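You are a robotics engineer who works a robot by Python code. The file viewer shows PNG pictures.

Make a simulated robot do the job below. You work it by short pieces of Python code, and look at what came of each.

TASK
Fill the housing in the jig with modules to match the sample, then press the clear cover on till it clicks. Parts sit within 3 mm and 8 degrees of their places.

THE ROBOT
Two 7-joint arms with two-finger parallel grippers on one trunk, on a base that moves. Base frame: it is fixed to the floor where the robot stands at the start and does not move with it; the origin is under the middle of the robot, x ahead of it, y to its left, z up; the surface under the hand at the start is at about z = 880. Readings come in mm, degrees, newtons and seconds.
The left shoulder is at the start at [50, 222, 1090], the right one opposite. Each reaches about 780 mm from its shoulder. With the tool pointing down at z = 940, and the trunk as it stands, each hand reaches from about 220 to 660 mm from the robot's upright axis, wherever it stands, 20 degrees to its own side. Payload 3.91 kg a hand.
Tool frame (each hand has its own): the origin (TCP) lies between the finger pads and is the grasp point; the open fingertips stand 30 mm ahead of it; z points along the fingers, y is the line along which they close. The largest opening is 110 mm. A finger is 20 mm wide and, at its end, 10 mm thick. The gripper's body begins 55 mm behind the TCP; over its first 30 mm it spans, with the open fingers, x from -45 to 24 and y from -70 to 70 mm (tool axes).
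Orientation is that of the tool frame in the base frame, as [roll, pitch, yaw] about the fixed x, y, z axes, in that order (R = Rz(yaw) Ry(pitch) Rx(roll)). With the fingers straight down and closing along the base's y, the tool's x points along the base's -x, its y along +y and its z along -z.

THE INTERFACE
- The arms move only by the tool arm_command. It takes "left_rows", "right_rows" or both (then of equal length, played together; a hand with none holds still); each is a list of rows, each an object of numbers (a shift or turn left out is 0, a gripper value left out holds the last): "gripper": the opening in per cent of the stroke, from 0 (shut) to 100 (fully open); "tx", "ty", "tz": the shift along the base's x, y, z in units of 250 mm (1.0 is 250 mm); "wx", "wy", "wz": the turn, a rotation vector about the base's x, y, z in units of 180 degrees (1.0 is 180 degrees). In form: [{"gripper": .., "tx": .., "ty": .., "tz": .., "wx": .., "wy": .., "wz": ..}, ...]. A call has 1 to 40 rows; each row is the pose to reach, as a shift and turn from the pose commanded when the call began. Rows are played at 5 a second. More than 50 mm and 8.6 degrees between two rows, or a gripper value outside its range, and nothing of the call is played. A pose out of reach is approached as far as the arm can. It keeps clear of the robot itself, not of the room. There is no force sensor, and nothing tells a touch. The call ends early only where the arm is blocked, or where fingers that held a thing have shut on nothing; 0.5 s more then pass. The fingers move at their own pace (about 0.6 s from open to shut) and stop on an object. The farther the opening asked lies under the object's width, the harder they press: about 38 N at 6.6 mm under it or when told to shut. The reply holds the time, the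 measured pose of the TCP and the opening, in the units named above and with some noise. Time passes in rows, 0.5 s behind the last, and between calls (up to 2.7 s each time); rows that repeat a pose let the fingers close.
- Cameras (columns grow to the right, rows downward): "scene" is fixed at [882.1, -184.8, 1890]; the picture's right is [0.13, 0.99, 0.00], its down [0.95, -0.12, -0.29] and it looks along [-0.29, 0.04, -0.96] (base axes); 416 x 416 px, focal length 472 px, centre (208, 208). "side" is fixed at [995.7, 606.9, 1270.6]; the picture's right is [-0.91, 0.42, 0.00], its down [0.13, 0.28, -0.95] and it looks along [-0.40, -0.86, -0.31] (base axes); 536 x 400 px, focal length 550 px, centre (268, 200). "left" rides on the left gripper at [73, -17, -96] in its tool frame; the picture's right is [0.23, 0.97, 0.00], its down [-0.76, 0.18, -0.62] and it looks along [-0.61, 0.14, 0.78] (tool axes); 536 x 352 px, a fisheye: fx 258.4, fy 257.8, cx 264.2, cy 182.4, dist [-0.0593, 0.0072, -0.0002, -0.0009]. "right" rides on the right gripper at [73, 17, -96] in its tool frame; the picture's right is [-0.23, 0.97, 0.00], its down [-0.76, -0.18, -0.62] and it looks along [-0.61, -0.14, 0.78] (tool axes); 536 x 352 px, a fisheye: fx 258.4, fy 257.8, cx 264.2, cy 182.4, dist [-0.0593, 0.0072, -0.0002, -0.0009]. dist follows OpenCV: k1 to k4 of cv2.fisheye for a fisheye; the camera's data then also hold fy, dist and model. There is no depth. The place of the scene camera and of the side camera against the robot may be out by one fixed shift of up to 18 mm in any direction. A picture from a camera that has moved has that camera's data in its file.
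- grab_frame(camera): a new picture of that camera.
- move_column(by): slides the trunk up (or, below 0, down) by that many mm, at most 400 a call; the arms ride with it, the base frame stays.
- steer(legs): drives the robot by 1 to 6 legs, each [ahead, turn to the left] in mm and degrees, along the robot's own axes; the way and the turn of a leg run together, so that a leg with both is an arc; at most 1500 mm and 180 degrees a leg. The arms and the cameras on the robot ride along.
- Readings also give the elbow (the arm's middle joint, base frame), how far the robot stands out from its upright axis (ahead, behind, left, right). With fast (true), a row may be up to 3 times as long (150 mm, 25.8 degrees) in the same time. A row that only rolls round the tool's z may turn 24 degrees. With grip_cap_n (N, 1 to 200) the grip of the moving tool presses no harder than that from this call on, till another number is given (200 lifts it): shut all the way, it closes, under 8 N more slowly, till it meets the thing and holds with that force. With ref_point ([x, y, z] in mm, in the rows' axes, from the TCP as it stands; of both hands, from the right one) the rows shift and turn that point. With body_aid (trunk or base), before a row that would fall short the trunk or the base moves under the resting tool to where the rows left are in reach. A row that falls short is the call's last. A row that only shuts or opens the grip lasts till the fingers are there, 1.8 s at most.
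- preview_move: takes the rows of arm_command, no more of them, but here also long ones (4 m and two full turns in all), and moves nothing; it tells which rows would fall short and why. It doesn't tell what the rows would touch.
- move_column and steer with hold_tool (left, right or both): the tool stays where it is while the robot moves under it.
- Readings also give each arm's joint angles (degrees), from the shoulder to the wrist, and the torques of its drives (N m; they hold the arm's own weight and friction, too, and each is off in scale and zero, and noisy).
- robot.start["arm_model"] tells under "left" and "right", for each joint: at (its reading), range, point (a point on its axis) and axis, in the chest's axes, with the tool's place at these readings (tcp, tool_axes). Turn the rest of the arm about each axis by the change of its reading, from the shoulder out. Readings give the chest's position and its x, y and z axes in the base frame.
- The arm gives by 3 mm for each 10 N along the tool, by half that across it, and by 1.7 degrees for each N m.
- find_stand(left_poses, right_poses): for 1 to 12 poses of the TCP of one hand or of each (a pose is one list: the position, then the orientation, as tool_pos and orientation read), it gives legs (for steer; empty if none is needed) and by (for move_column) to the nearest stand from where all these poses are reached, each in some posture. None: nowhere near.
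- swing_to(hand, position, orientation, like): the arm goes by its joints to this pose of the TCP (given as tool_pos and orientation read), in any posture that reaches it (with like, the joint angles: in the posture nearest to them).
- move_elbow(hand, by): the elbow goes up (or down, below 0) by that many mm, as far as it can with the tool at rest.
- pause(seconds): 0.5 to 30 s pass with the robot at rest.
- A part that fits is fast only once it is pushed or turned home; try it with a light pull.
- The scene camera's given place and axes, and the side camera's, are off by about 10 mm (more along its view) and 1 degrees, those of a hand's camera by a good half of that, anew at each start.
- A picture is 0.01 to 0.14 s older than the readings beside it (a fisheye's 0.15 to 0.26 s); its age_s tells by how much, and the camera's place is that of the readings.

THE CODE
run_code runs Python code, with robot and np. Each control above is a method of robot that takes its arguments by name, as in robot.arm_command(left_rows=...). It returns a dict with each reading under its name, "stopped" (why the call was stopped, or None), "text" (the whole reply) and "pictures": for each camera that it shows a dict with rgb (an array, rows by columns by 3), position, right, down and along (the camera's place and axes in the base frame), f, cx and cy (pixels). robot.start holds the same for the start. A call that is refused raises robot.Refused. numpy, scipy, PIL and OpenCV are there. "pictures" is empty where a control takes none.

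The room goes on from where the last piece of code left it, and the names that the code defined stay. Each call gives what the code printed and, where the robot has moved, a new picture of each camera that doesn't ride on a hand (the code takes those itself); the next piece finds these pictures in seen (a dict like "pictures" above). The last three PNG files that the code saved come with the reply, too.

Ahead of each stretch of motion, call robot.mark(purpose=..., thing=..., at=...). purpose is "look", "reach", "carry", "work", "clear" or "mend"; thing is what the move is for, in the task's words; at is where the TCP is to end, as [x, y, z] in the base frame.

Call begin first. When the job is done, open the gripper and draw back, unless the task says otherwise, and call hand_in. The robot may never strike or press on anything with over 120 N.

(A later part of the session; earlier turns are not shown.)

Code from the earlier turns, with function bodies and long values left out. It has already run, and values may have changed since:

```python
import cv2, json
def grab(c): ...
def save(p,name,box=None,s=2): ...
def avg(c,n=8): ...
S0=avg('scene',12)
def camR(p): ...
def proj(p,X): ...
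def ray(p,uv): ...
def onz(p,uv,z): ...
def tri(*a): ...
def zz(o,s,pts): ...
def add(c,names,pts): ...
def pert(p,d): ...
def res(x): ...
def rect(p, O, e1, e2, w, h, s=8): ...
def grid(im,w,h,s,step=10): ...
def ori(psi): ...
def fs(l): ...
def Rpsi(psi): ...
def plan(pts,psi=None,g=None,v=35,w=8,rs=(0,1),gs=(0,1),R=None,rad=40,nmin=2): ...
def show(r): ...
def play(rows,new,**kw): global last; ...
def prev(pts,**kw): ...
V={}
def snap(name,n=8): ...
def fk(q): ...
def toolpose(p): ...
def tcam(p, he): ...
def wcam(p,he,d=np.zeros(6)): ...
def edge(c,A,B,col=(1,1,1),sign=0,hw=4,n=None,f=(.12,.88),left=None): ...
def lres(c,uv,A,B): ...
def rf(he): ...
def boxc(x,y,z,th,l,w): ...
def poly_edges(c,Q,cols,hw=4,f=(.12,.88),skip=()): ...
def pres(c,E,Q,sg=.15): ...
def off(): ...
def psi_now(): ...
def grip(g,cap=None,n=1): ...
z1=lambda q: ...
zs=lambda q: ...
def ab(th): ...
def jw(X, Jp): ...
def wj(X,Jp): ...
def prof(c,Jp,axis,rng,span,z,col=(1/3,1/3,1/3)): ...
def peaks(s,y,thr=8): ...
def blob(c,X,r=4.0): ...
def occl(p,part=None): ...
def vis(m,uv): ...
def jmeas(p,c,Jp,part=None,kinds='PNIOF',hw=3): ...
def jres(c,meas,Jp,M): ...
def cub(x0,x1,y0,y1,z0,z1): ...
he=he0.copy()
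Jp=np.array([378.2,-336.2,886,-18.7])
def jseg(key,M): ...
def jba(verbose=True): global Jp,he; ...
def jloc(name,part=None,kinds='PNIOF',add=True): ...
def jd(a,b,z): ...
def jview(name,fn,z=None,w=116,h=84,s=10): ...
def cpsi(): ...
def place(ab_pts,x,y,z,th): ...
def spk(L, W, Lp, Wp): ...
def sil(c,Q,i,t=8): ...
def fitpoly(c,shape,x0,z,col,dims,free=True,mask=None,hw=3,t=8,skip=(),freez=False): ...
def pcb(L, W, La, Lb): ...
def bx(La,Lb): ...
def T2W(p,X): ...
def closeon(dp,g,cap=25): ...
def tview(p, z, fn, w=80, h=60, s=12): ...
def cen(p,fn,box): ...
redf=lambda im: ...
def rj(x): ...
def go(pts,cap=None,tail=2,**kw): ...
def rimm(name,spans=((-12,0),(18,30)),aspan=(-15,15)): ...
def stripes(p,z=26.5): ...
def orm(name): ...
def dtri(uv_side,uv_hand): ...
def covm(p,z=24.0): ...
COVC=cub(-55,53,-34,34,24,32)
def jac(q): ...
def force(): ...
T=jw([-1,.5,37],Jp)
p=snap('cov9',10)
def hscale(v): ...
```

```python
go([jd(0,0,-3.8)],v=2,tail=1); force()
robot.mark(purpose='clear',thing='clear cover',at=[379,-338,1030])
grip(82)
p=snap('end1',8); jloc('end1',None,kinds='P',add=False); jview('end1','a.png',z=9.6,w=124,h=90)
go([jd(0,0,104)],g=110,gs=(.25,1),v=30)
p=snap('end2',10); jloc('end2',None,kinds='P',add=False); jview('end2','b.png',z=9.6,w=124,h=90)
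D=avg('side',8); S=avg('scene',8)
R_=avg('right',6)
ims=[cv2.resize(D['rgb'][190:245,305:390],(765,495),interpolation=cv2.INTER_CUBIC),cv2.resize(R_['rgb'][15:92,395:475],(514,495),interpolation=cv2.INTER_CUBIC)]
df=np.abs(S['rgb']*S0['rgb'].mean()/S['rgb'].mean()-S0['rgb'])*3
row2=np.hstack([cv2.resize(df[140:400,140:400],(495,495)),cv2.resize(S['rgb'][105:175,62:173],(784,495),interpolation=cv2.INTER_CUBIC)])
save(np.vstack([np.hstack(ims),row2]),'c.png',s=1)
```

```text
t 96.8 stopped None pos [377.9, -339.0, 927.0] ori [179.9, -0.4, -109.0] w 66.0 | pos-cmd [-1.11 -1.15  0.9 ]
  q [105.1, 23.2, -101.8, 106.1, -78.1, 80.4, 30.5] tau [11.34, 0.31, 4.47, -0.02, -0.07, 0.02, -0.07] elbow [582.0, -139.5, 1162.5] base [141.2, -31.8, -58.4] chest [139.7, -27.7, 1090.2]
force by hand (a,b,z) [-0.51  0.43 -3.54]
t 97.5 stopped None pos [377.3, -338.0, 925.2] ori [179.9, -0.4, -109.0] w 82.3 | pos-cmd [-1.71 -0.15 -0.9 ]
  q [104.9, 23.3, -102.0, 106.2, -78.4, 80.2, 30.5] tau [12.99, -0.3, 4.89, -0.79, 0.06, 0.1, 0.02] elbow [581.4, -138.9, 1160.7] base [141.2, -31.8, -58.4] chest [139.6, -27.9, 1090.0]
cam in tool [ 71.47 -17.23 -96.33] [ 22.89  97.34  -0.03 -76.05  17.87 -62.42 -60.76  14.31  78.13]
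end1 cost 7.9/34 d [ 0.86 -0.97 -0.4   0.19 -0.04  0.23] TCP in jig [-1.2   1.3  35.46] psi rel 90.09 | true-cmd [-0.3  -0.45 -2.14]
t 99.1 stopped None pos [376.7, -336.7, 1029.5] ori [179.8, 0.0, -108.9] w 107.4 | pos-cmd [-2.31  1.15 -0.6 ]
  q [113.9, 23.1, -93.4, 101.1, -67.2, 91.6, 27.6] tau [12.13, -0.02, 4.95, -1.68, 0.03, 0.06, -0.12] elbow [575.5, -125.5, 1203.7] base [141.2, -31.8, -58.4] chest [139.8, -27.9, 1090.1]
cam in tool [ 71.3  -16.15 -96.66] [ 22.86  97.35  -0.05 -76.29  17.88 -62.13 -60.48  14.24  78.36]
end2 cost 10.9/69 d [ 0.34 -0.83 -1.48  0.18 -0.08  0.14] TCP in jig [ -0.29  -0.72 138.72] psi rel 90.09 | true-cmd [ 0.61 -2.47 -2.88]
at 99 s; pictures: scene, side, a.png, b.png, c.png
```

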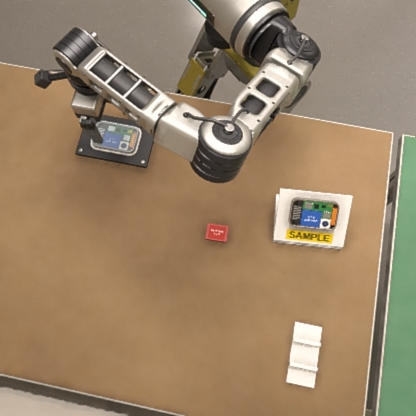

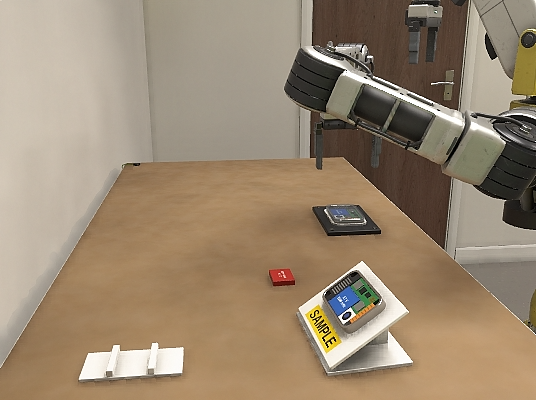

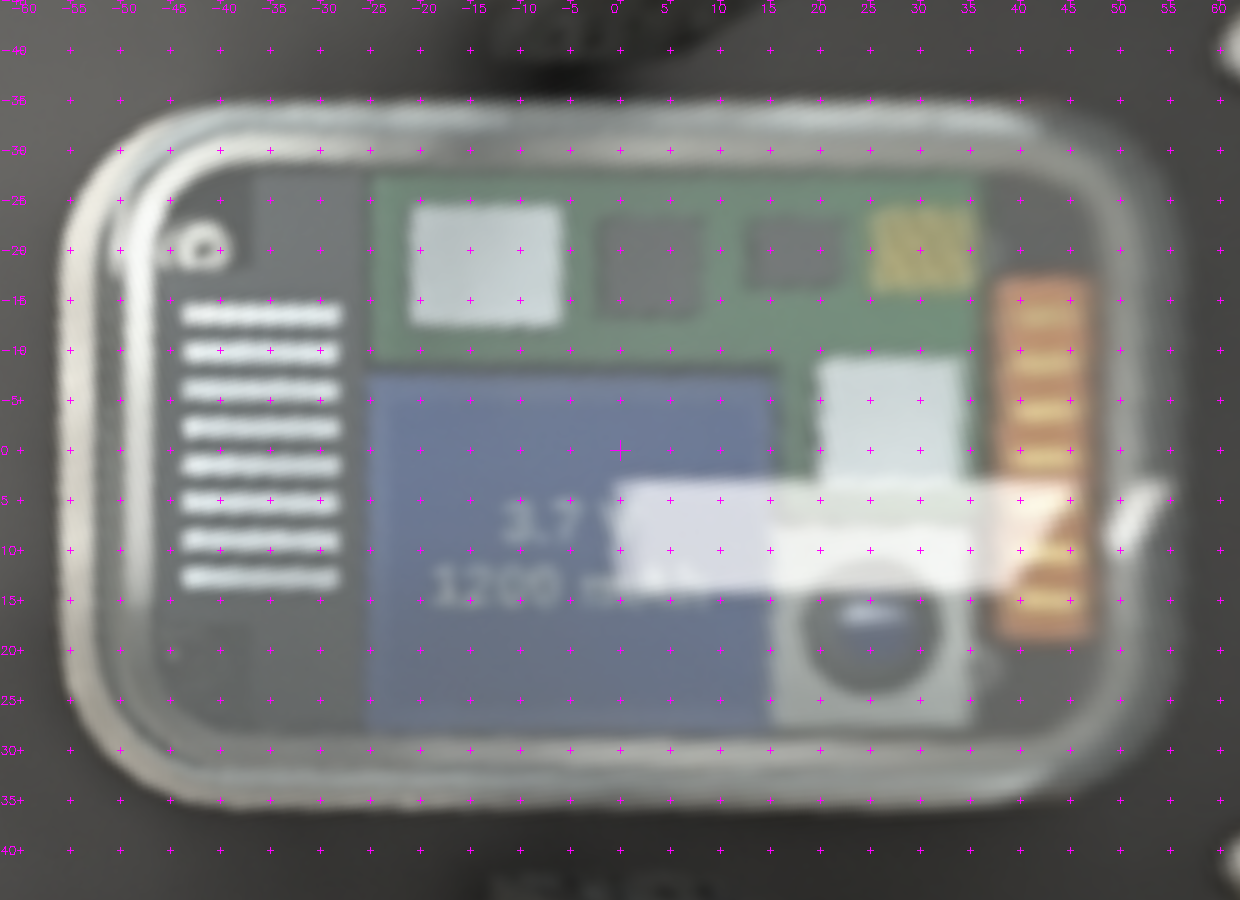

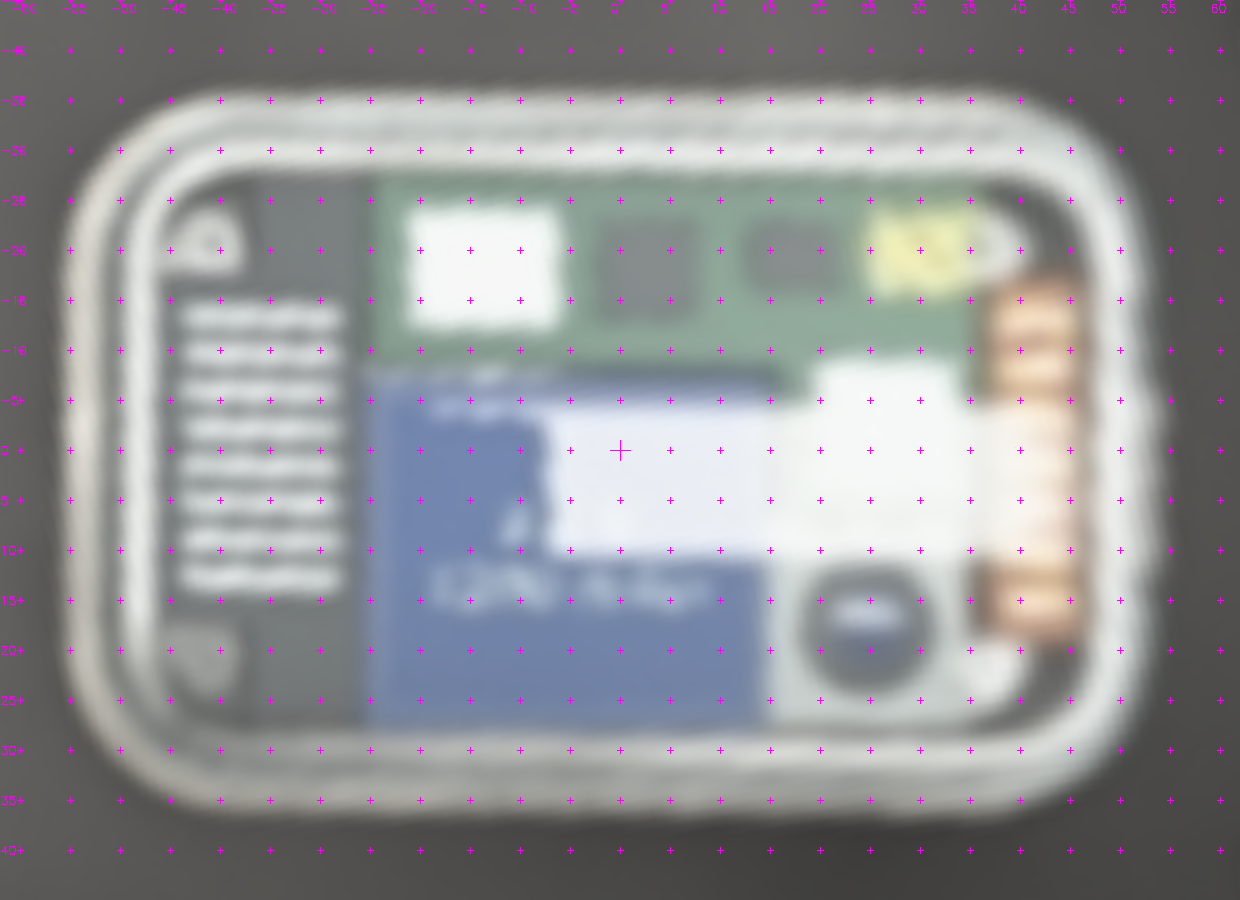

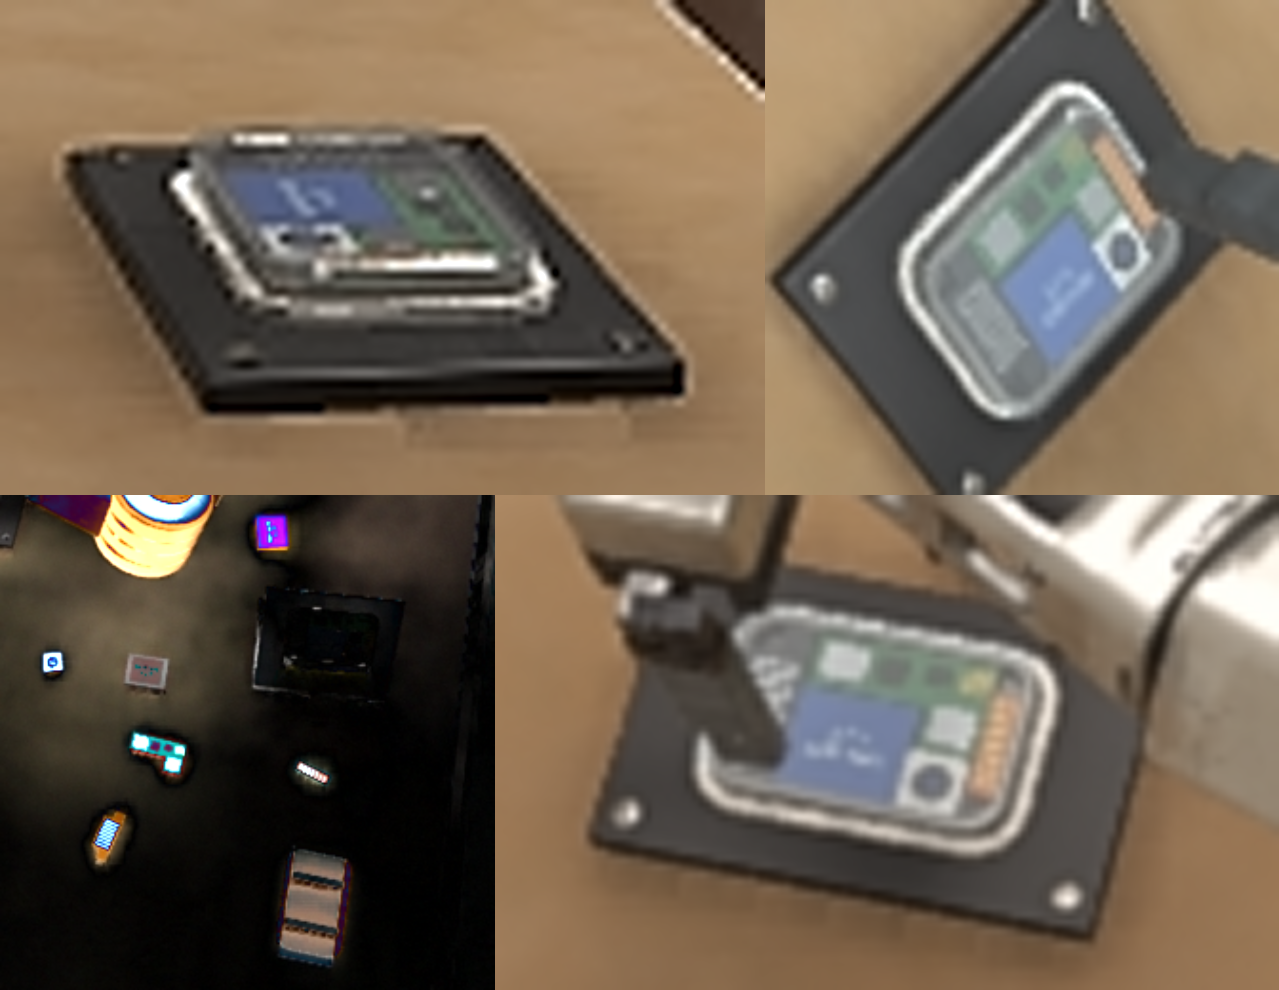

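Request:
hand_in()

```text
Handed in.
```

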